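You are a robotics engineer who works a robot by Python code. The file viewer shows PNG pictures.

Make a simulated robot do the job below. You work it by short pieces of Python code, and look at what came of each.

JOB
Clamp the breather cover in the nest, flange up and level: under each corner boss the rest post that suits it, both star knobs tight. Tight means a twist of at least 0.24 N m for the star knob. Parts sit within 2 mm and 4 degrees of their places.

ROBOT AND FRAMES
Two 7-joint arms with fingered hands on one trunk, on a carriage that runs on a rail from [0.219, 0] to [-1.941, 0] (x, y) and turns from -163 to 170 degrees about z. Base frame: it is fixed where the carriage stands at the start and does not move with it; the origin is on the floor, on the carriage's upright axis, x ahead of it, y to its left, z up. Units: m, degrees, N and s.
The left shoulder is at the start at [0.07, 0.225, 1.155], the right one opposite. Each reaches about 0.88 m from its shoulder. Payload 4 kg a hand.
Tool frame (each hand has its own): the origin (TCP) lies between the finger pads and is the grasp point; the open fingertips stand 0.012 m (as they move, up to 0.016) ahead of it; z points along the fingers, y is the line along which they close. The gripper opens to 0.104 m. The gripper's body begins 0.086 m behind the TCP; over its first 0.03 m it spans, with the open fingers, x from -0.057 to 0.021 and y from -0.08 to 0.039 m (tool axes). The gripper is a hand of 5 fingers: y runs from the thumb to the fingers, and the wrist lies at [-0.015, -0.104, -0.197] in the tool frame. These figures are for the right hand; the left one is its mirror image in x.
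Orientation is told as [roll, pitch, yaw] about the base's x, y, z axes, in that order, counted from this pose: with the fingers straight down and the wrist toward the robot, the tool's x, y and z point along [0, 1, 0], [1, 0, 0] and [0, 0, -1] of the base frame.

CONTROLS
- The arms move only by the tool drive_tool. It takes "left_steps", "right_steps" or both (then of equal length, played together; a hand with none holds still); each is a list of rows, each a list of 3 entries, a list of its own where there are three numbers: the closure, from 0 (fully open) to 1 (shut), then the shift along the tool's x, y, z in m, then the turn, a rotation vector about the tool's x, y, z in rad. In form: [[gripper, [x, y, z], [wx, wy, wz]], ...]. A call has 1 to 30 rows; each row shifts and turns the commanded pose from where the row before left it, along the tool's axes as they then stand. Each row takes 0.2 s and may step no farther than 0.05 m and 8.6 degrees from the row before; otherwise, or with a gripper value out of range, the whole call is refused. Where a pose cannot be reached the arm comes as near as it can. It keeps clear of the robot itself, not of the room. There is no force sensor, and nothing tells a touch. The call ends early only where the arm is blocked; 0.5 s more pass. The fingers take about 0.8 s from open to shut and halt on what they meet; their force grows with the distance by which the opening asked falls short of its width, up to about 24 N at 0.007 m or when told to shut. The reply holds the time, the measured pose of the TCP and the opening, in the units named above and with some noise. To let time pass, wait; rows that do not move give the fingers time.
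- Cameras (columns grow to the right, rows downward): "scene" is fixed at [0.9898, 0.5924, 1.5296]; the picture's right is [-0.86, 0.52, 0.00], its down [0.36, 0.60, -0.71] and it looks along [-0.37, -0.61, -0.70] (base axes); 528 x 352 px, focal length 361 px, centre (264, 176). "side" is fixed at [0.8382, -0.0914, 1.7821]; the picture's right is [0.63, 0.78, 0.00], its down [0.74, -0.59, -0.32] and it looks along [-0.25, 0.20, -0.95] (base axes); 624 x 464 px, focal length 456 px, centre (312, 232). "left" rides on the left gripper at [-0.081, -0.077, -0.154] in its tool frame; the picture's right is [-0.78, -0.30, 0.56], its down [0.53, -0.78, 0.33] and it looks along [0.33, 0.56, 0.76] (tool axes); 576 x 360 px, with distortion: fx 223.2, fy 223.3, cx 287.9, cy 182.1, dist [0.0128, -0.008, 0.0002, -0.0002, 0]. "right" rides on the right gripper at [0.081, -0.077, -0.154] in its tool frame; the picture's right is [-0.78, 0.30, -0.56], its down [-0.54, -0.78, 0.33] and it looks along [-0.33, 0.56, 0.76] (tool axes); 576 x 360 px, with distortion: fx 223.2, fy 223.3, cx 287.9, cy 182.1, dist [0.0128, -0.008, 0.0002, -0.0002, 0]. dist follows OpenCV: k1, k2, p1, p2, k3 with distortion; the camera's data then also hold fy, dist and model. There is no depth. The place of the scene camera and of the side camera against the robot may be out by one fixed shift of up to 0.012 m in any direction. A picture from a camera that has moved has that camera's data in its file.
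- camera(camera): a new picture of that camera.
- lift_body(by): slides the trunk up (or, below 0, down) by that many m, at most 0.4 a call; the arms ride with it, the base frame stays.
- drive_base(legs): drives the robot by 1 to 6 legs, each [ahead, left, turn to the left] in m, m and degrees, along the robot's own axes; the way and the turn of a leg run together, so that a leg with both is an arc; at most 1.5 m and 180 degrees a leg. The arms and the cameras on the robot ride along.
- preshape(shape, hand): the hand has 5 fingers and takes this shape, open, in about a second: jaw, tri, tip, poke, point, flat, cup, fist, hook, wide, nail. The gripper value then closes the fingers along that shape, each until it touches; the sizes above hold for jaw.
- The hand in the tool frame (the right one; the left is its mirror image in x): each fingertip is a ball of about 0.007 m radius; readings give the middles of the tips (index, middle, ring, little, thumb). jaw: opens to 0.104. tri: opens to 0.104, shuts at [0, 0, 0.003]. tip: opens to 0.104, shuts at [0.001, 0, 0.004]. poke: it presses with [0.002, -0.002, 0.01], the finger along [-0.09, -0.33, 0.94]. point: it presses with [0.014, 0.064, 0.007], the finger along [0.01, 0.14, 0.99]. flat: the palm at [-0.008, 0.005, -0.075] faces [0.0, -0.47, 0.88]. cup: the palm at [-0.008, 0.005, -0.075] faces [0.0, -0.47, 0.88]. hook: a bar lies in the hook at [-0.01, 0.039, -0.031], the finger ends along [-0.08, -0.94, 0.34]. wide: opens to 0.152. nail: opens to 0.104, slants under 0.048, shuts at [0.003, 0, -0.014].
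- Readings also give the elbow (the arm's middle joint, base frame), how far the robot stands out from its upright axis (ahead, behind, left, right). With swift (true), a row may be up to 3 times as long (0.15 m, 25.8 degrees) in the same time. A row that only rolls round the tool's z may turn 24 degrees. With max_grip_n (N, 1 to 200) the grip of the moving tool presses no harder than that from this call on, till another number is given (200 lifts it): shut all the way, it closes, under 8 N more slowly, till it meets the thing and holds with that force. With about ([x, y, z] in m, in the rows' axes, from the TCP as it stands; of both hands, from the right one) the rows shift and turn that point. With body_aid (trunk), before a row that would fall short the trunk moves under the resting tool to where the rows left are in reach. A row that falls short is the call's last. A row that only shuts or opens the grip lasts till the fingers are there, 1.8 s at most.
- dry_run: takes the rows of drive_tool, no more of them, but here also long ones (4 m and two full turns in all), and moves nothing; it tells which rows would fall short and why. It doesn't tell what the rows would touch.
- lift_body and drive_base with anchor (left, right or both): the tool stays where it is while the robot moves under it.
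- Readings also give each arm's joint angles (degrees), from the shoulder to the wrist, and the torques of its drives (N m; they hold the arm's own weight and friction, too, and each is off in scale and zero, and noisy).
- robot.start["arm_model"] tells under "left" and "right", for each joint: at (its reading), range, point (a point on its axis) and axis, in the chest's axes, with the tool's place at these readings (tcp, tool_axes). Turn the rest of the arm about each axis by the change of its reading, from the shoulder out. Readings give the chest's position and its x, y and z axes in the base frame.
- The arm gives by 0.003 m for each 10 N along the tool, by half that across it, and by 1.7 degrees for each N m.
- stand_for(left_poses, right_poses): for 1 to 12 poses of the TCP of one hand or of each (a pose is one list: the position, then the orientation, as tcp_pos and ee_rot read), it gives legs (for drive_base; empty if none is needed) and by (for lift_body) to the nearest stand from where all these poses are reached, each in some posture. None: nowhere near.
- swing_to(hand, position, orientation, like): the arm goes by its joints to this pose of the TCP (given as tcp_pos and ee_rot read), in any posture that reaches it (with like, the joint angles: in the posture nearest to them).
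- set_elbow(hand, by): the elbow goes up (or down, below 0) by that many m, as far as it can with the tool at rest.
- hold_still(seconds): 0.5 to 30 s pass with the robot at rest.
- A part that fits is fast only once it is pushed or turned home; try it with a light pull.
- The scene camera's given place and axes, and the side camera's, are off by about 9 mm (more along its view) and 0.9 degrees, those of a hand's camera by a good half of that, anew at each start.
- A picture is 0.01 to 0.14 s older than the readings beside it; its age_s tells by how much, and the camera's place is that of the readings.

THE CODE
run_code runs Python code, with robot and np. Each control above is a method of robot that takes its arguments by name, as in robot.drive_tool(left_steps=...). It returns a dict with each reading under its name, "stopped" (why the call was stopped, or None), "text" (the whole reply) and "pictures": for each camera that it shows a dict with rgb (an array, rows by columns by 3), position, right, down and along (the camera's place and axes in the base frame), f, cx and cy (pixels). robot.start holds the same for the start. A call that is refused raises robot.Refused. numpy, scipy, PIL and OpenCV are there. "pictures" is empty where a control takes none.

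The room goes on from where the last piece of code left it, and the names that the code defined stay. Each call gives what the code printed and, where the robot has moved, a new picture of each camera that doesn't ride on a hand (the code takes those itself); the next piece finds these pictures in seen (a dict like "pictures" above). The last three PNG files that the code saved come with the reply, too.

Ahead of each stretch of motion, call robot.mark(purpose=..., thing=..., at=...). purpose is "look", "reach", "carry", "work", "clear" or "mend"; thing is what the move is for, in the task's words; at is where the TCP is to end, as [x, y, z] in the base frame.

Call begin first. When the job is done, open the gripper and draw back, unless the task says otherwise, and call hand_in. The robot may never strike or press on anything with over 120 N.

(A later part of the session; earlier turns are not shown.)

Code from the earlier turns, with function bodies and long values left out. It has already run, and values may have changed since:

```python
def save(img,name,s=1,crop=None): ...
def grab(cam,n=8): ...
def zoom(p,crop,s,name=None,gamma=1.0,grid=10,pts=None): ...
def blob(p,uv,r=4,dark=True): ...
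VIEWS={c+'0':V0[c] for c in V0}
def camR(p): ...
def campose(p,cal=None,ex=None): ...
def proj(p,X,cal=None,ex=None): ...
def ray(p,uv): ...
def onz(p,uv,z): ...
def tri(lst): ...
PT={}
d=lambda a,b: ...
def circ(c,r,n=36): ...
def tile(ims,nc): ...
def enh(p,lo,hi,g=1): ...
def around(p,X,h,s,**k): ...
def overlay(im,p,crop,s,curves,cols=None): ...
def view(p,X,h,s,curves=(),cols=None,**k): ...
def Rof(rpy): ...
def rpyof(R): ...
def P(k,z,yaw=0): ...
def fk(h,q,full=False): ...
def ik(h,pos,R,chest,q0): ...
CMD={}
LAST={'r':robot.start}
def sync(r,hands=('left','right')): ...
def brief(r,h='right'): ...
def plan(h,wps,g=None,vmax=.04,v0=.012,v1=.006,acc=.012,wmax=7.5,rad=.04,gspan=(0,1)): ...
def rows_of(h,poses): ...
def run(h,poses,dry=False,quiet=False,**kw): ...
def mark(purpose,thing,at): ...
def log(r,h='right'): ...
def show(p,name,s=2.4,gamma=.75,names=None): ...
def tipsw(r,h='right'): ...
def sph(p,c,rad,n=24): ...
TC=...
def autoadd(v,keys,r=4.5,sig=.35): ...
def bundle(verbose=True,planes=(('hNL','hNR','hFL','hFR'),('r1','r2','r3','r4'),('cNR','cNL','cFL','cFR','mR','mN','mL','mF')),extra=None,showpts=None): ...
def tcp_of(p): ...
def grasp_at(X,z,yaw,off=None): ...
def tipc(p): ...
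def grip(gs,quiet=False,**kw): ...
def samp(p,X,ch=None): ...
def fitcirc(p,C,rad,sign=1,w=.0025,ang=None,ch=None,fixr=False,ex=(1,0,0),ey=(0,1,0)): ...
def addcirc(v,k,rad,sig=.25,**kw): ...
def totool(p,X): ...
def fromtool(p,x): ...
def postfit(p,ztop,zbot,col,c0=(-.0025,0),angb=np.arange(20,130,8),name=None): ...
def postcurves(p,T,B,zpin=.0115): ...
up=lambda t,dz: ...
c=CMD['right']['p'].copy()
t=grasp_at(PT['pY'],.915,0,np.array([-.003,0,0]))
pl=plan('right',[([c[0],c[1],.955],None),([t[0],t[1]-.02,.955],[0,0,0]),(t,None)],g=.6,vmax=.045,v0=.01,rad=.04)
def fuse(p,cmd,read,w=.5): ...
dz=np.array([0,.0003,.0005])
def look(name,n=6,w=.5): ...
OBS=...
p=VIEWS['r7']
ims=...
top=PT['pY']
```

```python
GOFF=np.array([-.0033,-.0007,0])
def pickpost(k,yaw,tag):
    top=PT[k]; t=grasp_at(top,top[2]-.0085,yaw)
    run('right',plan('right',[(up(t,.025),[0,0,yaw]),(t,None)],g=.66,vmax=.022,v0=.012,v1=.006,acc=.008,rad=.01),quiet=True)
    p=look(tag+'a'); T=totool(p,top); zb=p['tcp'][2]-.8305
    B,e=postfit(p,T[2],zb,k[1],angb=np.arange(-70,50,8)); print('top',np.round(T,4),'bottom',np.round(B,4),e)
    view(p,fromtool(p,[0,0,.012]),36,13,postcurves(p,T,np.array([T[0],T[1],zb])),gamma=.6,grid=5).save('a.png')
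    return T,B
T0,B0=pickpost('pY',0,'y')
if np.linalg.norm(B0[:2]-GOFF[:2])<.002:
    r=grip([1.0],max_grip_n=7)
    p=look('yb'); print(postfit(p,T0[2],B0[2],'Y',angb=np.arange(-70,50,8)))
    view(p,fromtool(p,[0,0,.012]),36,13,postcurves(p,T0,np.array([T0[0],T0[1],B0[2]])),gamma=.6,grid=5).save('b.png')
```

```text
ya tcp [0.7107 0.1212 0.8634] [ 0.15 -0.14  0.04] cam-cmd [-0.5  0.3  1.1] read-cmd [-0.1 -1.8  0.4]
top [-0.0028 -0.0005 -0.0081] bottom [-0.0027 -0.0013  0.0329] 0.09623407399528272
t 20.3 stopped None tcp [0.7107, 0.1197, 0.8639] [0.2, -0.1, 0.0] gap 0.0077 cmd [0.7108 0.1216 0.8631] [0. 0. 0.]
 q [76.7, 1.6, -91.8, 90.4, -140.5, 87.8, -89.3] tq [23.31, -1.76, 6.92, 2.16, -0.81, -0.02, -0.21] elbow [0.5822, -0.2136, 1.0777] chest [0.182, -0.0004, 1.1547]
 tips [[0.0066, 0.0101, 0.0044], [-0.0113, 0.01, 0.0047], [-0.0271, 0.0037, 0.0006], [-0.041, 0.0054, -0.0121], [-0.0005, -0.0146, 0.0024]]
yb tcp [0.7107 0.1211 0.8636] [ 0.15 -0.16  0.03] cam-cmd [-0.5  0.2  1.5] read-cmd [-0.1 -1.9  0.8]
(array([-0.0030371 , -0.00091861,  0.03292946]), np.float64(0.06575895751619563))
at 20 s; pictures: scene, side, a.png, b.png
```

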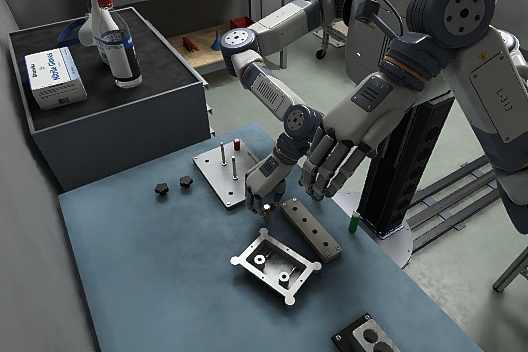

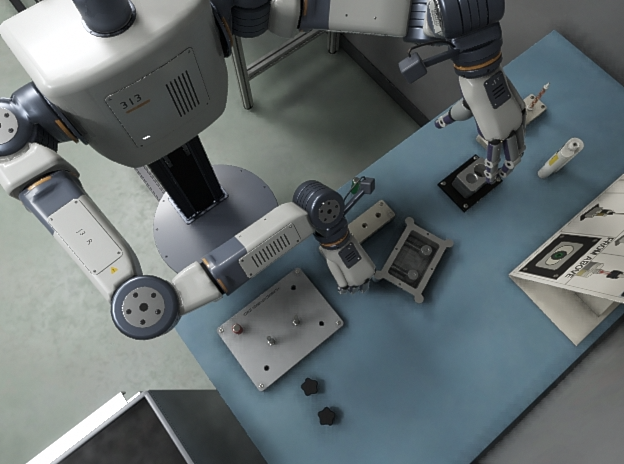

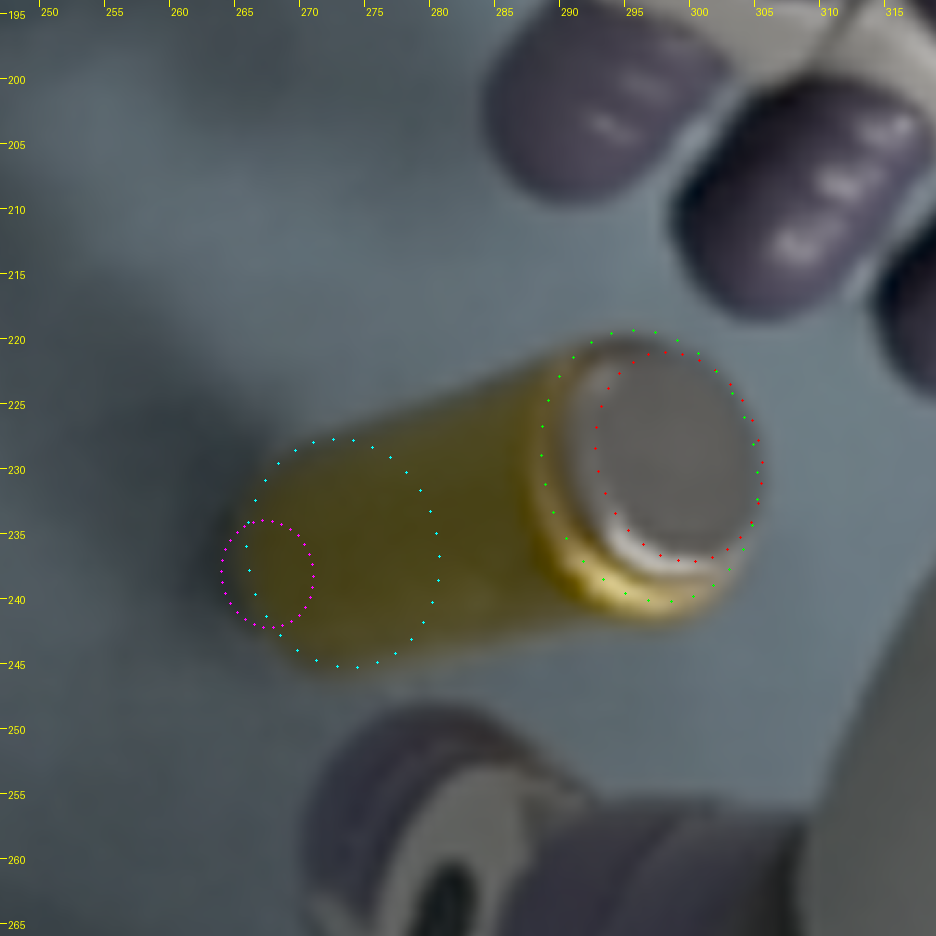

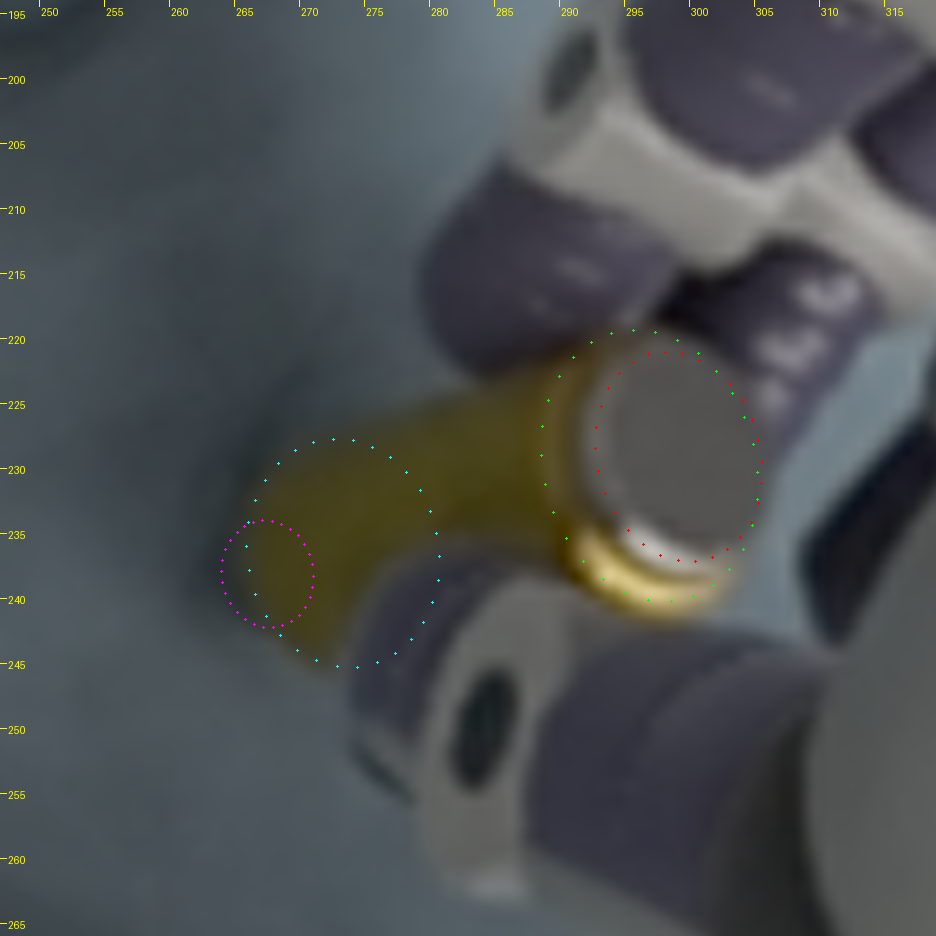

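```python
def hover_measure(tag,k,col,T0,B0):
    p=look(tag); C,rr_,e=fitcirc(p,PT[k],.0055); H=totool(p,C)
    B,e2=postfit(p,T0[2],B0[2],col,angb=np.arange(-70,50,8))
    print('hole d',np.round((C-PT[k])*1000,1),round(rr_*1000,2),round(e,2),'hole tool',np.round(H,4),'post bottom',np.round(B,4),round(e2,2))
    view(p,fromtool(p,[0,0,.03]),36,13,postcurves(p,T0,B)+[circ(C,rr_,24)],gamma=.6,grid=5).save('a.png')
    return p,C,B
c=CMD['right']['p'].copy()
t=grasp_at(PT['hFL'],PT['hFL'][2]+B0[2]+.029,0,np.array([-.003,-.0007,0])); mark('carry','yellow rest post',up(t,-.029))
r=run('right',plan('right',[([c[0],c[1],.905],None),([t[0],.06,.91],None),(t,[0,0,0])],vmax=.035,v0=.01,rad=.03))
p,C,B=hover_measure('yc','hFL','Y',T0,B0); show(p,'b.png',names=[k for k in PT if k[0]!='p'])
```

```text
t 22.4 stopped None tcp [0.7491, 0.008, 0.8961] [0.2, -0.1, 0.0] gap 0.0072 cmd [0.7487 0.0091 0.8966] [0. 0. 0.]
 q [79.3, 19.6, -87.8, 100.5, -136.9, 84.6, -97.6] tq [24.16, -0.96, 7.39, 1.76, -0.88, -0.1, -0.23] elbow [0.5718, -0.321, 1.0962] chest [0.1809, -0.0, 1.1549]
 tips [[0.006, 0.0087, 0.0043], [-0.0122, 0.0098, 0.0052], [-0.0271, 0.0037, 0.0006], [-0.0417, 0.0047, -0.0132], [-0.0002, -0.0156, 0.0028]]
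yc tcp [0.7488 0.0091 0.8966] [ 0.23 -0.19  0.04] cam-cmd [-0.2  1.3  0.5] read-cmd [ 0.4 -1.1 -0.5]
hole d [-0.4  0.   0. ] 5.32 0.17 hole tool [-0.0032 -0.0014  0.0619] post bottom [-0.0028 -0.0019  0.0329] 0.06
at 22 s; pictures: scene, side, a.png, b.png
```

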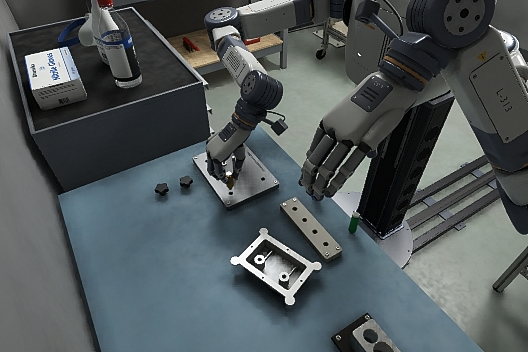

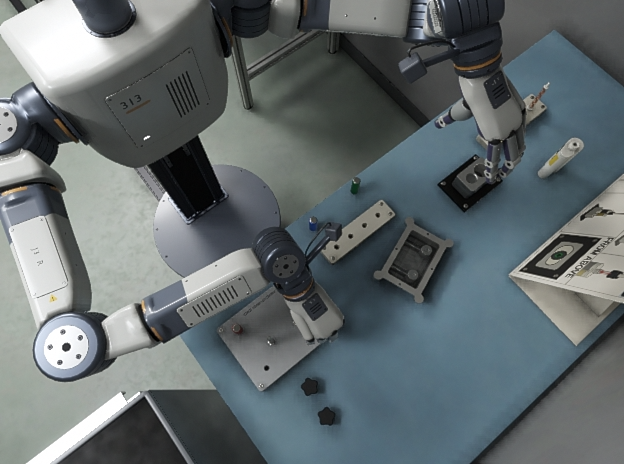

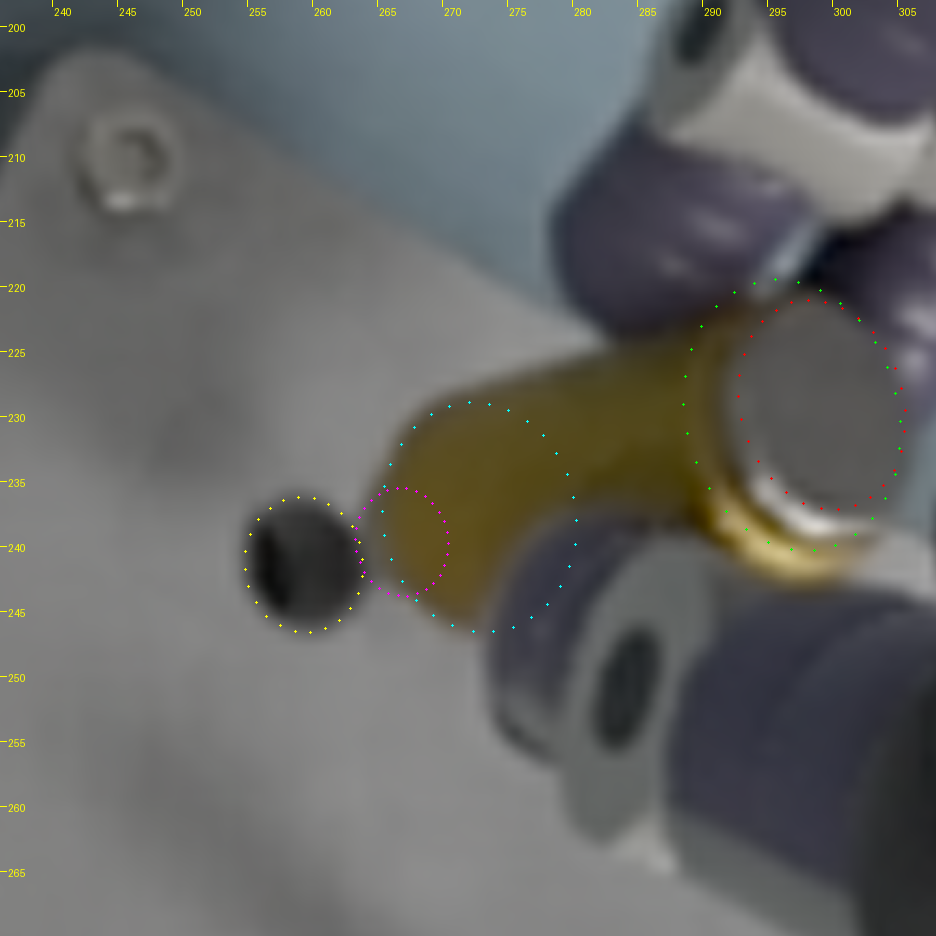

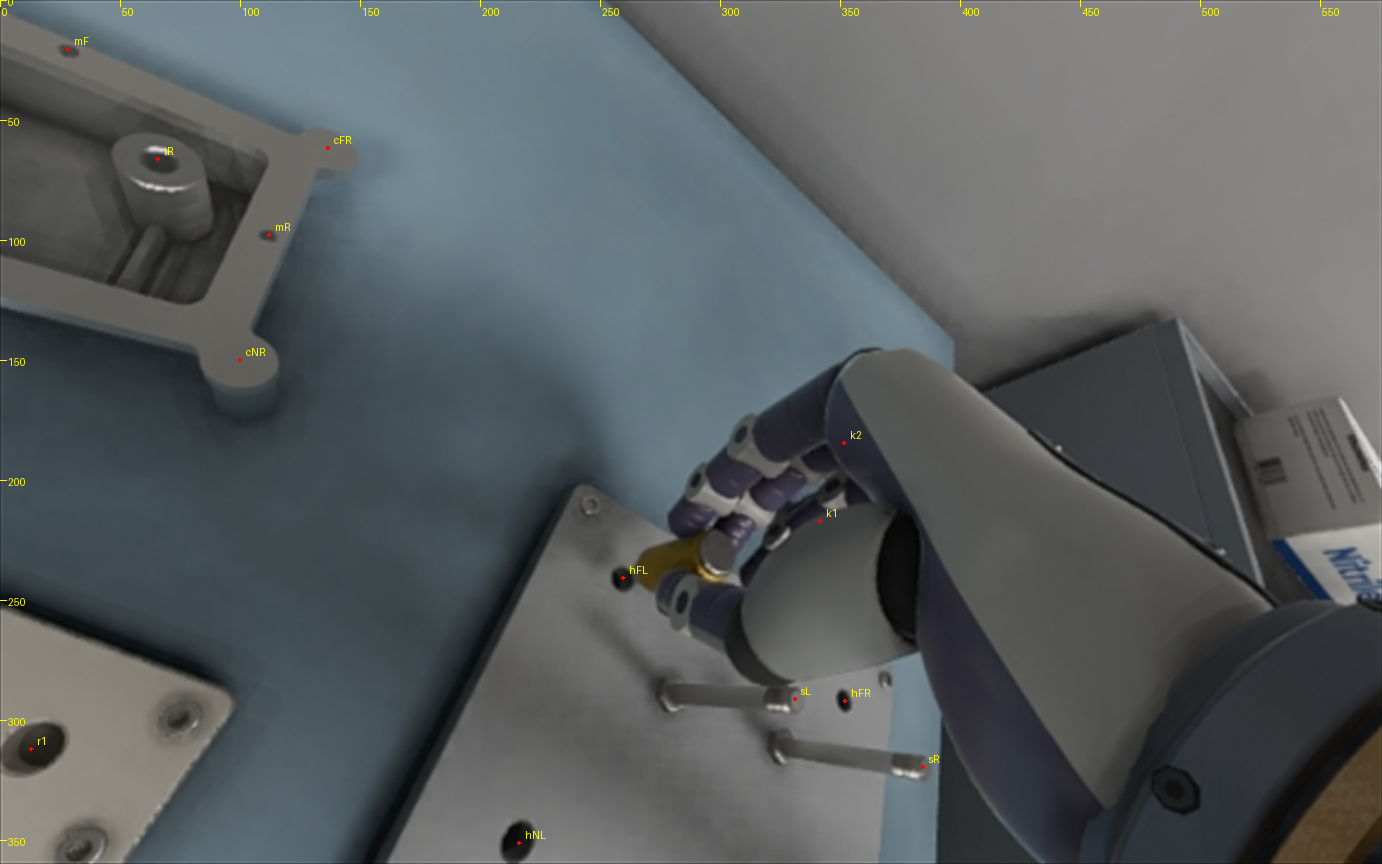

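```python
def insert(p,C,B,yaw,tag,col,T0,bias=np.array([0,.0005,0])):
    pin=fromtool(p,B+bias+[0,0,.0115]); dxy=(C-pin); dxy[2]=0
    t=CMD['right']['p']+dxy; t[2]=C[2]+B[2]+.0003; print('corr',np.round(dxy*1000,1),'target',np.round(t,4))
    R=CMD['right']['R']
    r=run('right',plan('right',[(up(t,.016),R),(t,None)],vmax=.007,v0=.006,v1=.003,acc=.002,rad=.004))
    q=look(tag); B2,e=postfit(q,T0[2],B[2],col,angb=np.arange(-70,50,8)); print('bottom now',np.round(B2,4),'hole',np.round(totool(q,C),4))
    view(q,fromtool(q,[0,0,.02]),36,13,postcurves(q,T0,B),gamma=.6,grid=5).save('a.png')
    return q
q=insert(p,C,B,0,'yd','Y',T0)
```

```text
corr [ 0.  -0.3  0. ] target [0.7488 0.0088 0.8679]
t 24.0 stopped None tcp [0.7487, 0.0087, 0.8699] [0.2, -0.1, 0.0] gap 0.0059 cmd [0.7488 0.0088 0.8679] [0. 0. 0.]
 q [77.1, 19.4, -89.8, 99.3, -139.5, 82.3, -96.6] tq [22.71, -0.64, 6.6, 2.24, -0.88, -0.1, -0.18] elbow [0.5702, -0.3172, 1.0808] chest [0.1806, 0.0001, 1.1549]
 tips [[0.006, 0.0101, 0.0049], [-0.0122, 0.0098, 0.0052], [-0.0271, 0.0037, 0.0006], [-0.0417, 0.0047, -0.0132], [0.0019, -0.0154, 0.0033]]
yd tcp [0.7486 0.0089 0.8685] [ 0.18 -0.07  0.03] cam-cmd [-0.4  0.8  0.2] read-cmd [-0.1 -0.1  2. ]
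bottom now [-0.003  -0.0013  0.0329] hole [-0.0029 -0.0011  0.0338]
at 24 s; pictures: scene, side, a.png
```

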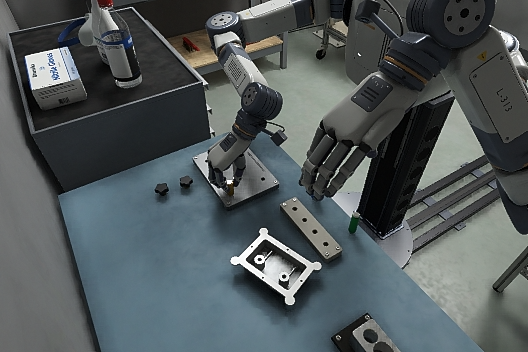

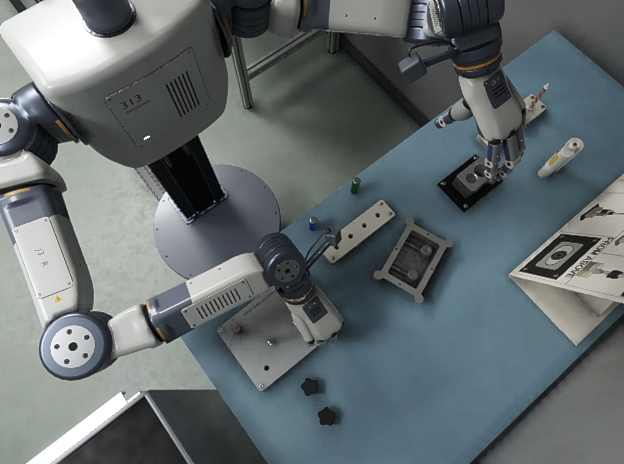

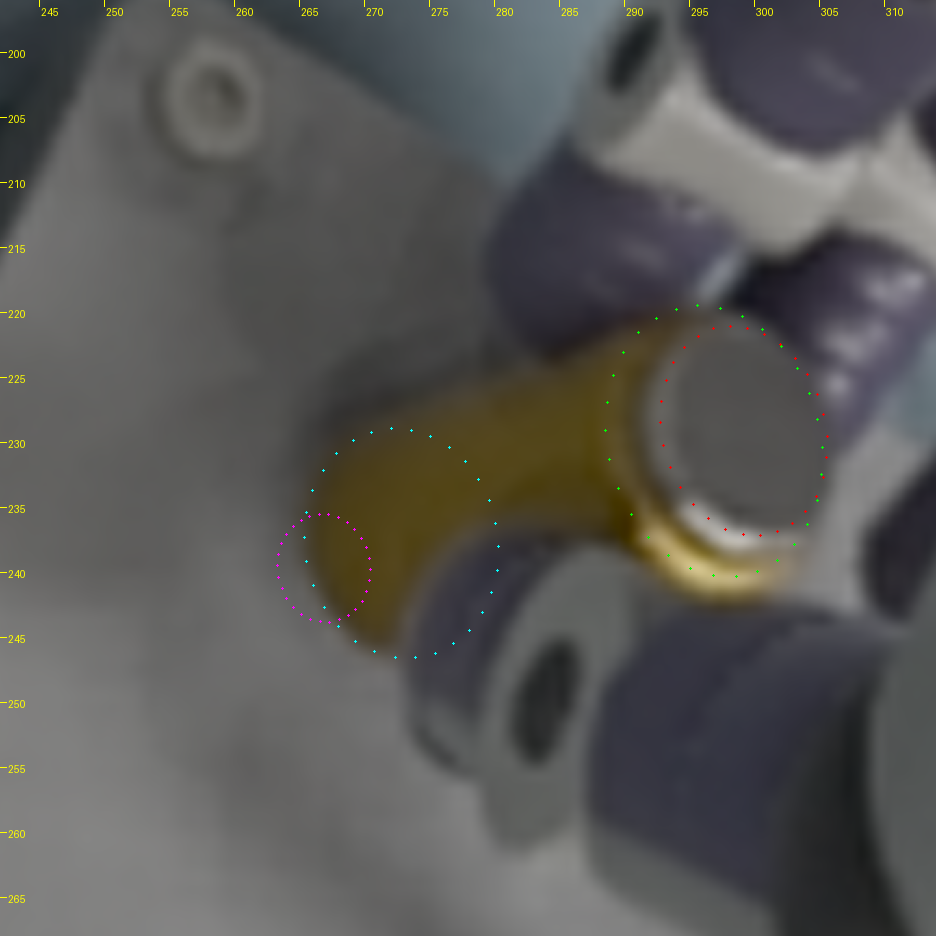

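```python
for k in ['hFL','hNL','hFR']: addcirc('yc',k,.0055)
for k in ['mR','mF']: addcirc('yc',k,.0023,.3,w=.002)
c=CMD['right']['p'].copy()
mark('clear','yellow rest post',up(c,.05))
t=grasp_at(PT['pB'],.925,45)
save_g=CMD['right']['g']; CMD['right']['g']=.66
pl=plan('right',[([c[0],c[1],.945],None),([t[0]+.02,t[1]-.015,.945],[0,0,45]),(t,None)],g=.6,vmax=.045,v0=.01,rad=.035)
CMD['right']['g']=save_g
run('right',pl,dry=True)
grip([.66],quiet=True)
mark('reach','blue rest post',[t[0],t[1],.872])
r=run('right',pl)
p=look('b0'); show(p,'a.png',names=[k for k in PT if k not in('pR','pY')])
top=PT['pB']
view(p,top-[0,0,.015],26,16,[circ(top,.0065,24),circ(top-[0,0,.003],.0085,24),circ([top[0],top[1],.8305],.0082,24)],gamma=.6,grid=5).save('b.png')
```

```text
yc hFL d [-0.4  0.   0. ] r 5.32 e 0.17
yc hNL d [0.3 0.4 0. ] r 5.77 e 0.08
yc hFR d [0.  0.6 0. ] r 5.27 e 0.22
yc mR d [-0.2 -0.1  0. ] r 2.3 e 0.11
yc mF d [-0.4 -0.6  0. ] r 2.42 e 0.07
12 every row is in reach
right fingertips at the last pose, as now bent (base frame): [[0.572, 0.138, 0.92], [0.585, 0.126, 0.92], [0.591, 0.11, 0.924], [0.603, 0.101, 0.938], [0.558, 0.117, 0.922]]
t 28.1 stopped None tcp [0.5691, 0.1275, 0.9256] [0.2, 0.1, 44.9] gap 0.0405 cmd [0.5699 0.1275 0.925 ] [ 0.  0. 45.]
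 q [80.8, 10.8, -88.2, 118.9, -130.9, 77.6, -114.8] tq [19.91, -1.41, 6.46, 1.63, -0.9, -0.4, -0.18] elbow [0.5846, -0.266, 1.0993] chest [0.1802, 0.0005, 1.1535]
 tips [[0.0058, 0.0286, 0.0041], [-0.011, 0.0278, 0.0037], [-0.0265, 0.0292, -0.0002], [-0.0432, 0.0303, -0.0124], [-0.0006, -0.0292, 0.0028]]
b0 tcp [0.5695 0.1276 0.9252] [ 0.27 -0.   44.97] cam-cmd [-0.8  0.3  0. ] read-cmd [-0.8 -0.   0.6]
at 28 s; pictures: scene, side, a.png, b.png
```

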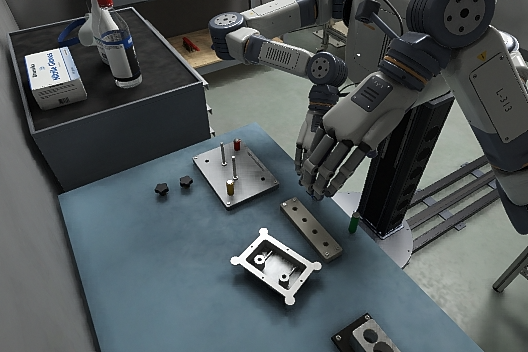

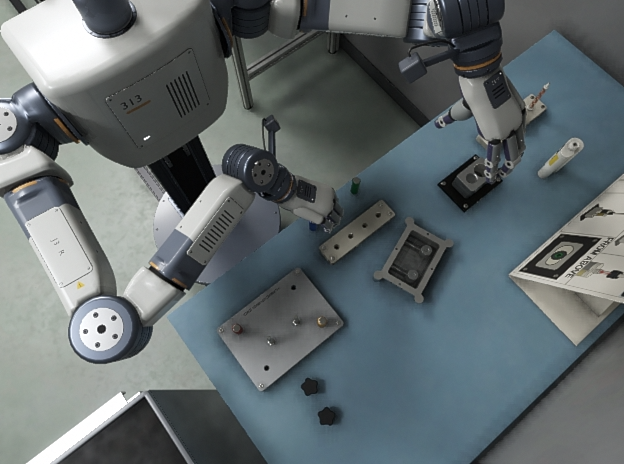

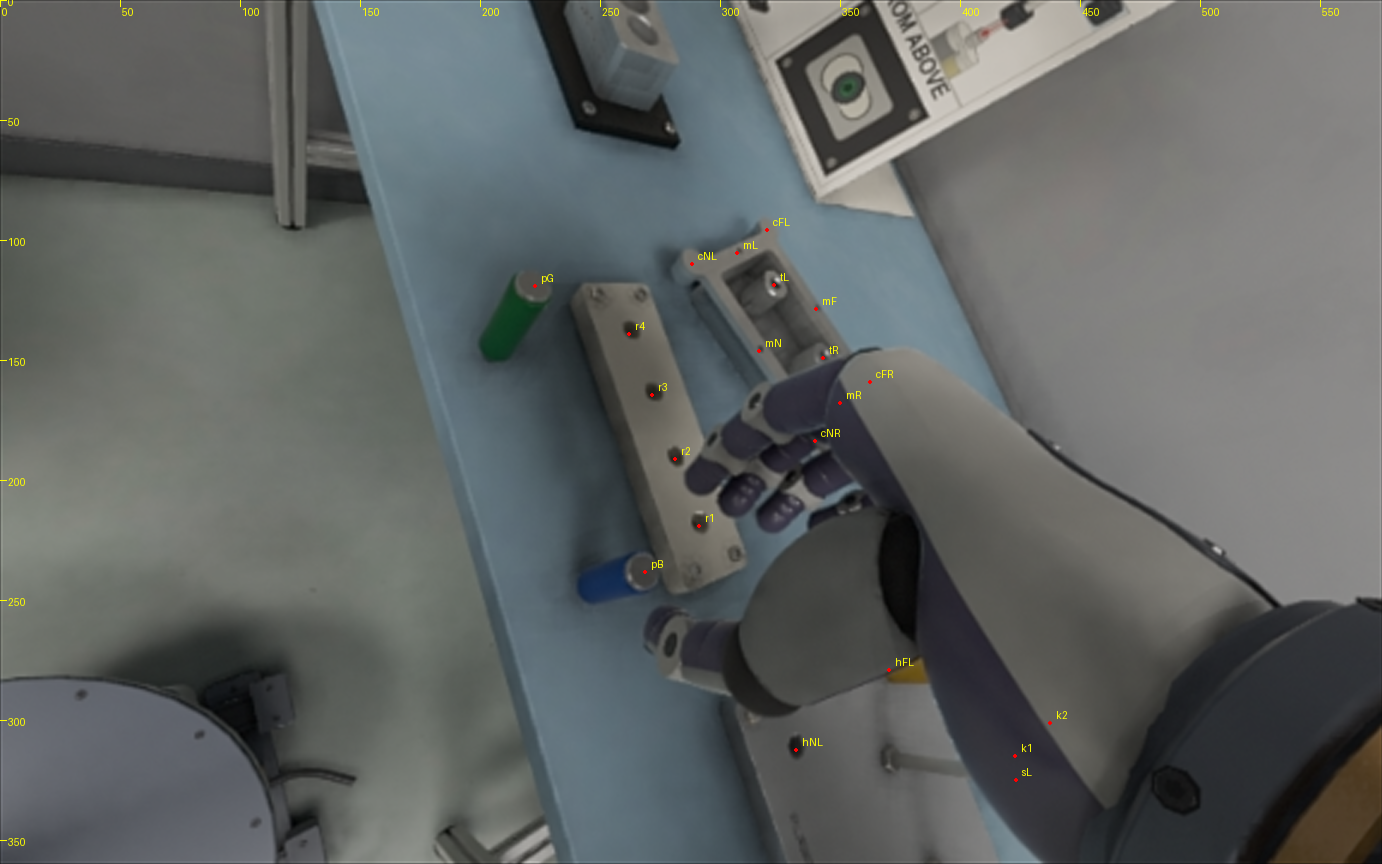

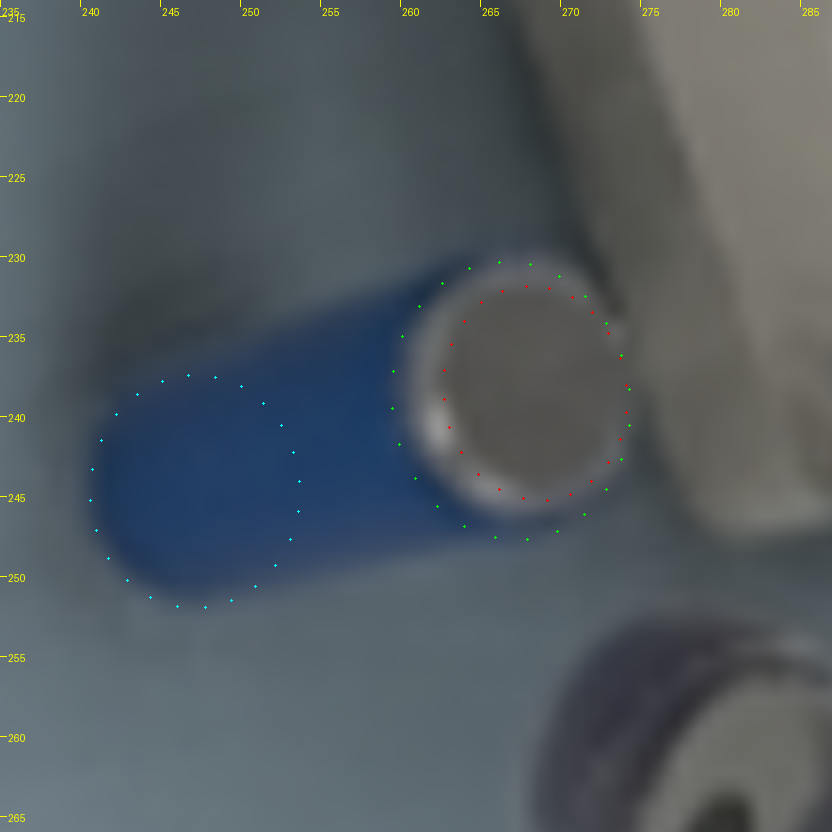

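```python
for k in ['r1','r2','r3','r4','hNL']: addcirc('b0',k,.0056,.4,w=.003)
OBS+=[('b0','pB',(268.2,238.0),.4),('b0','pG',(222.6,118.5),.6)]
bundle(showpts=['pB','pG','hNR','hFR','hNL','hFL'])
T0,B0=pickpost('pB',45,'b')
if np.linalg.norm(B0[:2]-GOFF[:2])<.002:
    r=grip([1.0],max_grip_n=7)
    p=look('bb'); print(postfit(p,T0[2],B0[2],'B',angb=np.arange(-70,50,8)))
    view(p,fromtool(p,[0,0,.016]),36,13,postcurves(p,T0,np.array([T0[0],T0[1],B0[2]])),gamma=.6,grid=5).save('b.png')
```

```text
b0 r1 d [1.7 1.  0. ] r 5.77 e 0.2
b0 r2 d [1.4 1.2 0. ] r 5.56 e 0.27
b0 r3 d [2.4 1.6 0. ] r 5.77 e 0.17
b0 r4 d [2.6 2.3 0. ] r 5.78 e 0.07
b0 hNL d [1.2 1.1 0. ] r 5.32 e 0.25
cost 43.0 264
scene [-8.8  2.9 15.9] [-0.47 -0.07  0.54]
side [-3.3 -6.8 -4.8] [ 0.02  0.14 -0.18]
left [-1.1  2.2 -0.4] [-0.08 -0.11  0.14]
right [-3.2 -4.6 -1. ] [-0.04  0.03 -0.15]
 ex left0 [-0.3  0.2  0.1] [ 0.02  0.01 -0.  ]
 ex right0 [-0.2 -0.1  0.2] [-0.03 -0.01  0.03]
 ex left1 [ 0.2 -0.1 -0.1] [-0.01 -0.01  0.  ]
 ex right1 [ 0.6  0.  -0.1] [ 0.   -0.04 -0.01]
 ex r2 [ 0.  -0.3  0. ] [-0.02 -0.01  0.01]
 ex r3 [-0.2  0.2 -0.2] [0.02 0.02 0.  ]
 ex r5 [-0.   0.1 -0.4] [ 0.02  0.02 -0.01]
 ex r6 [0.1 0.3 0.1] [ 0.02 -0.01  0.03]
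 ex r7 [ 0.2 -0.2  0.3] [-0.03 -0.03 -0.05]
 ex yc [-0.   0.   0.5] [ 0.01 -0.01  0.  ]
 ex b0 [-0.1 -0.2 -0.3] [-0.05  0.05 -0.01]
hFL [0.7475 0.0066 0.8353] [0.7 0.6 1.1]
hFR [ 0.7473 -0.1358  0.8353] [0.7 0.7 1.1]
hNL [0.6515 0.0064 0.8353] [0.6 0.6 1.1]
hNR [ 0.6514 -0.1358  0.8353] [0.6 0.7 1.1]
pB [0.5711 0.125  0.8805] [0.8 0.6 1.4]
pG [0.5601 0.2541 0.8894] [0.8 0.8 1.3]
r2 {'k2': [-0.2, -1.5]}
tips {0: [-0.2, -0.8], 2: [-0.4, 0.7], 5: [-0.8, 0.7]}
ba tcp [0.569  0.1275 0.8725] [2.100e-01 4.000e-02 4.508e+01] cam-cmd [-0.5  0.2  1. ] read-cmd [-0.6 -1.4  1. ]
top [-0.0032 -0.0003 -0.008 ] bottom [-0.0037 -0.0003  0.042 ] 0.0464643092014938
t 31.2 stopped None tcp [0.5685, 0.1265, 0.8731] [0.2, 0.1, 44.9] gap 0.0102 cmd [0.5693 0.1278 0.872 ] [ 0.  0. 45.]
 q [76.2, 11.1, -93.7, 117.2, -138.2, 73.7, -113.7] tq [19.91, -0.88, 6.93, 2.51, -0.8, -0.38, -0.2] elbow [0.577, -0.2691, 1.0719] chest [0.1802, 0.0006, 1.1535]
 tips [[0.0054, 0.0105, 0.0044], [-0.011, 0.0108, 0.0038], [-0.0274, 0.0045, 0.0005], [-0.043, 0.0065, -0.0115], [0.0005, -0.0166, 0.0024]]
bb tcp [0.5689 0.1275 0.8726] [ 0.2   0.07 45.09] cam-cmd [-0.7  0.2  1.1] read-cmd [-0.8 -1.3  1.1]
(array([-0.00390111, -0.00102886,  0.04203441]), np.float64(0.07439820468274107))
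at 31 s; pictures: scene, side, a.png, b.png
```

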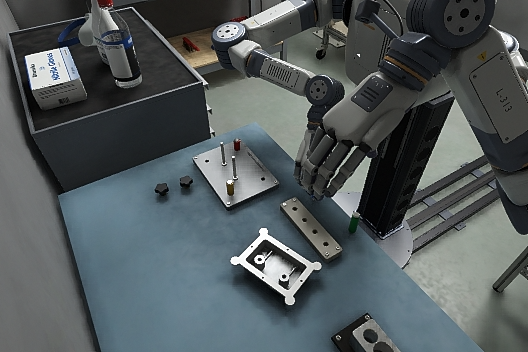

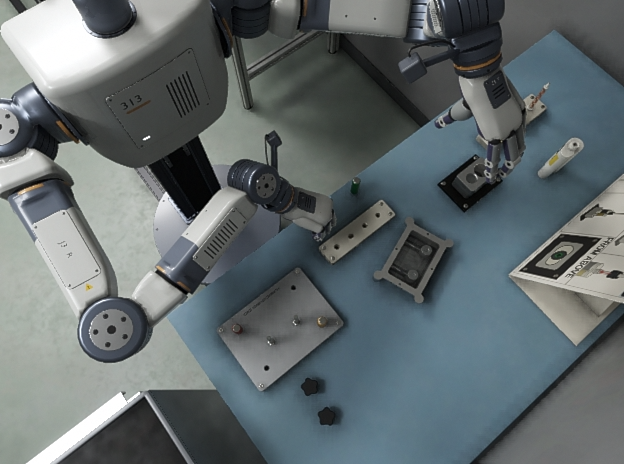

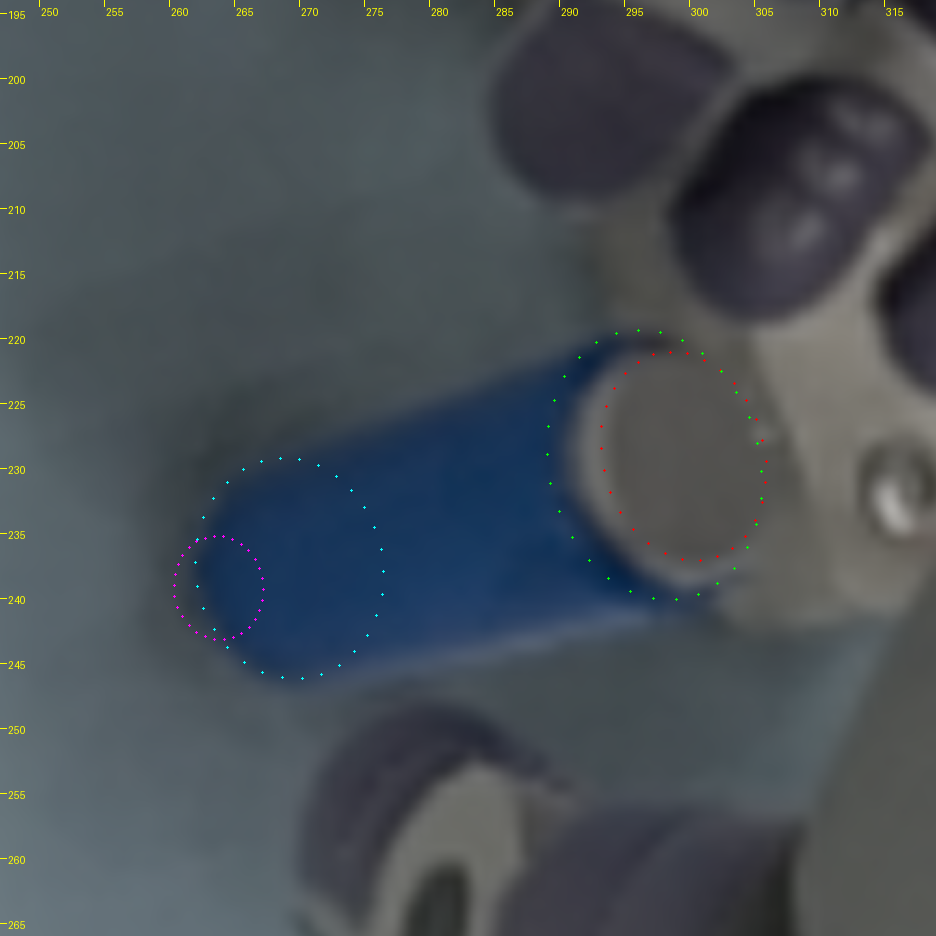

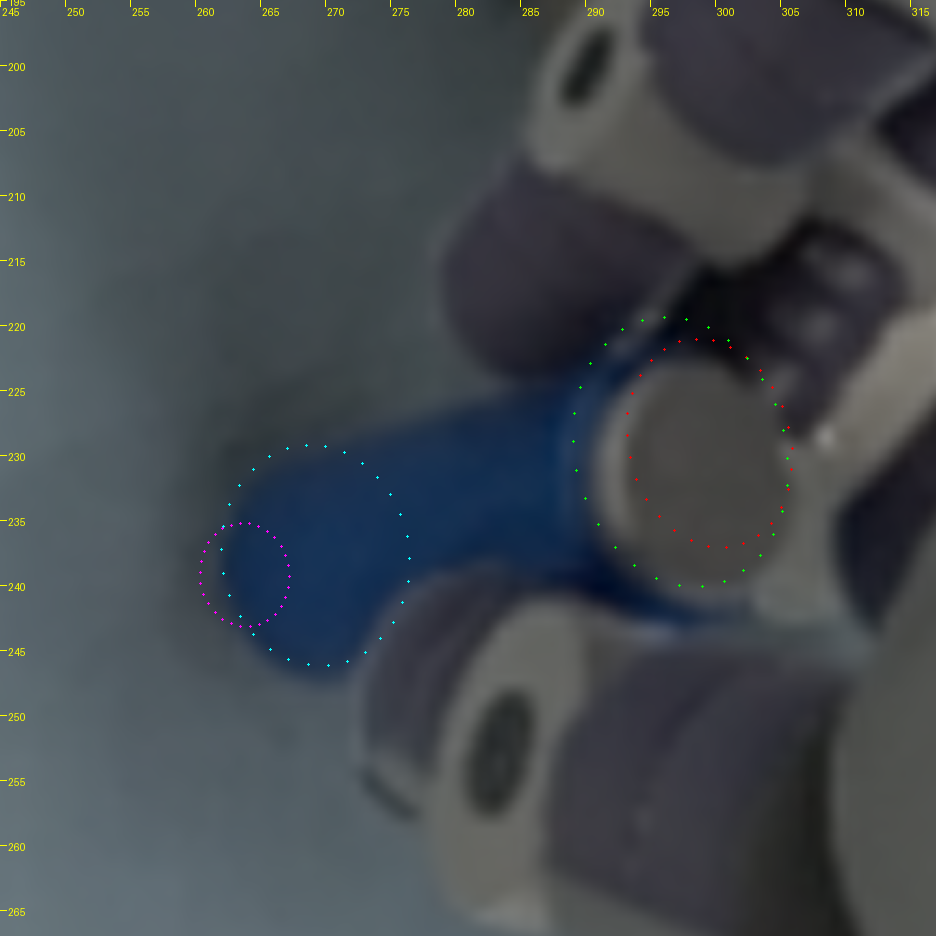

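```python
c=CMD['right']['p'].copy()
t=grasp_at(PT['hNL'],PT['hNL'][2]+B0[2]+.029,50,np.array([-.0038,-.001,0])); mark('carry','blue rest post',up(t,-.029))
pl=plan('right',[([c[0],c[1],.915],None),(t,[0,0,50])],vmax=.035,v0=.01,rad=.03)
r=run('right',pl)
p,C,B=hover_measure('bc','hNL','B',T0,B0); show(p,'b.png',names=[k for k in PT if k[0]!='p'])
```

```text
t 33.2 stopped None tcp [0.6492, 0.0094, 0.9063] [0.1, -0.1, 49.9] gap 0.0082 cmd [0.6493 0.0096 0.9063] [ 0.  0. 50.]
 q [81.3, 33.8, -89.5, 117.9, -121.5, 59.6, -139.2] tq [20.83, -0.04, 7.53, 1.71, -0.59, -0.7, -0.16] elbow [0.5417, -0.3963, 1.1116] chest [0.1803, 0.0005, 1.1535]
 tips [[0.0059, 0.0092, 0.0034], [-0.011, 0.0108, 0.0038], [-0.0279, 0.0038, 0.0004], [-0.0426, 0.0057, -0.0118], [0.0013, -0.0148, 0.0028]]
bc tcp [0.649  0.0097 0.9063] [2.200e-01 3.000e-02 4.996e+01] cam-cmd [-1.2  0.8 -0.2] read-cmd [-0.1 -0.2 -0. ]
hole d [-0.1 -0.2  0. ] 5.59 0.32 hole tool [-0.0044 -0.0011  0.071 ] post bottom [-0.0036 -0.0015  0.042 ] 0.07
at 33 s; pictures: scene, side, a.png, b.png
```

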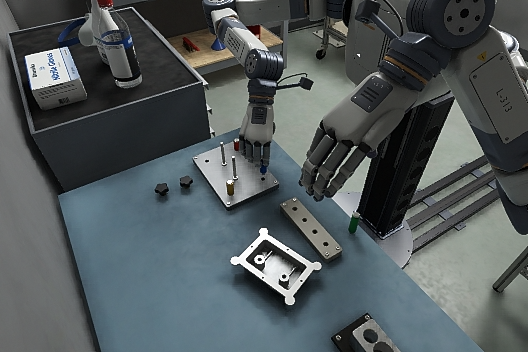

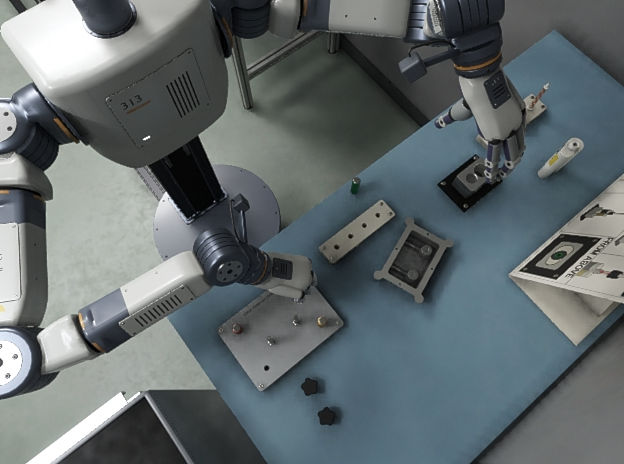

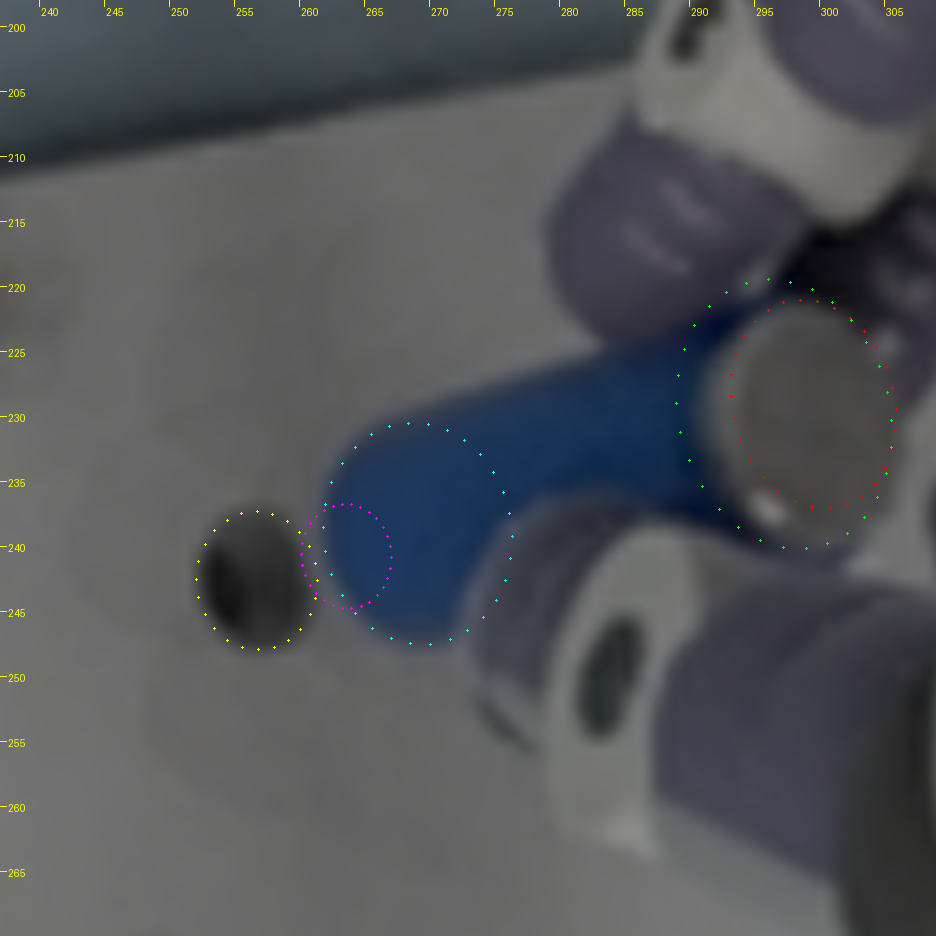

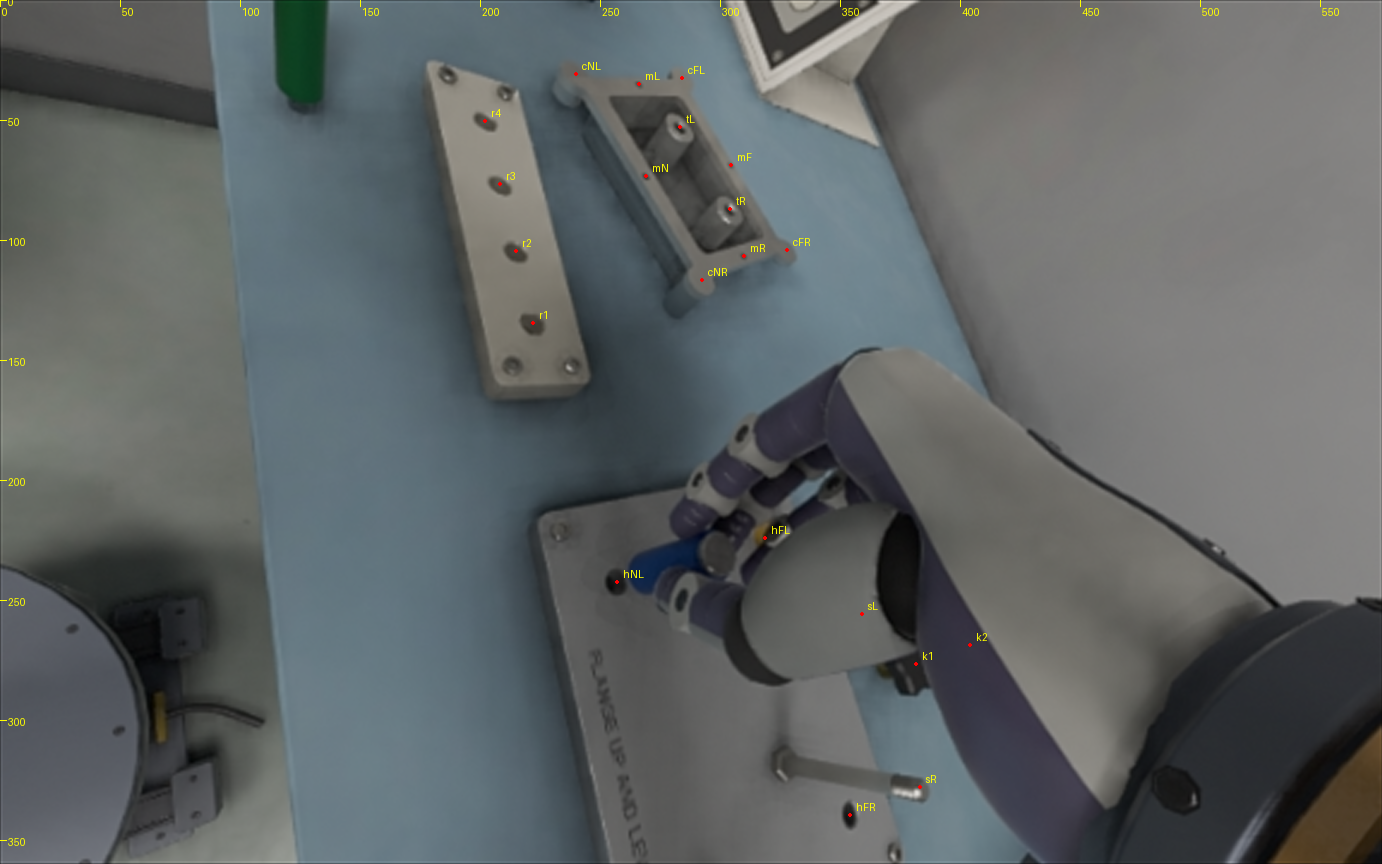

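```python
q=insert(p,C,B,50,'bd','B',T0,bias=np.array([.0002,.0002,0]))
```

```text
corr [ 0.9 -0.5  0. ] target [0.6501 0.0091 0.8776]
t 34.6 stopped None tcp [0.6496, 0.008, 0.8778] [0.2, -0.1, 49.9] gap 0.0083 cmd [0.6501 0.0091 0.8776] [ 0.  0. 50.]
 q [78.3, 33.6, -91.3, 116.7, -125.4, 57.6, -138.9] tq [21.13, 0.19, 7.1, 2.05, -0.6, -0.69, -0.15] elbow [0.5381, -0.3947, 1.0915] chest [0.1803, 0.0006, 1.1535]
 tips [[0.0059, 0.0092, 0.0034], [-0.0123, 0.0103, 0.0043], [-0.0279, 0.0038, 0.0004], [-0.0426, 0.0057, -0.0118], [-0.0003, -0.0148, 0.0033]]
bd tcp [0.6499 0.0091 0.8777] [ 0.12  0.   49.9 ] cam-cmd [-0.3  1.1  0.2] read-cmd [-0.5 -1.1  0.2]
bottom now [-0.0038 -0.0016  0.042 ] hole [-0.0031 -0.0012  0.0424]
at 35 s; pictures: scene, side, a.png
```

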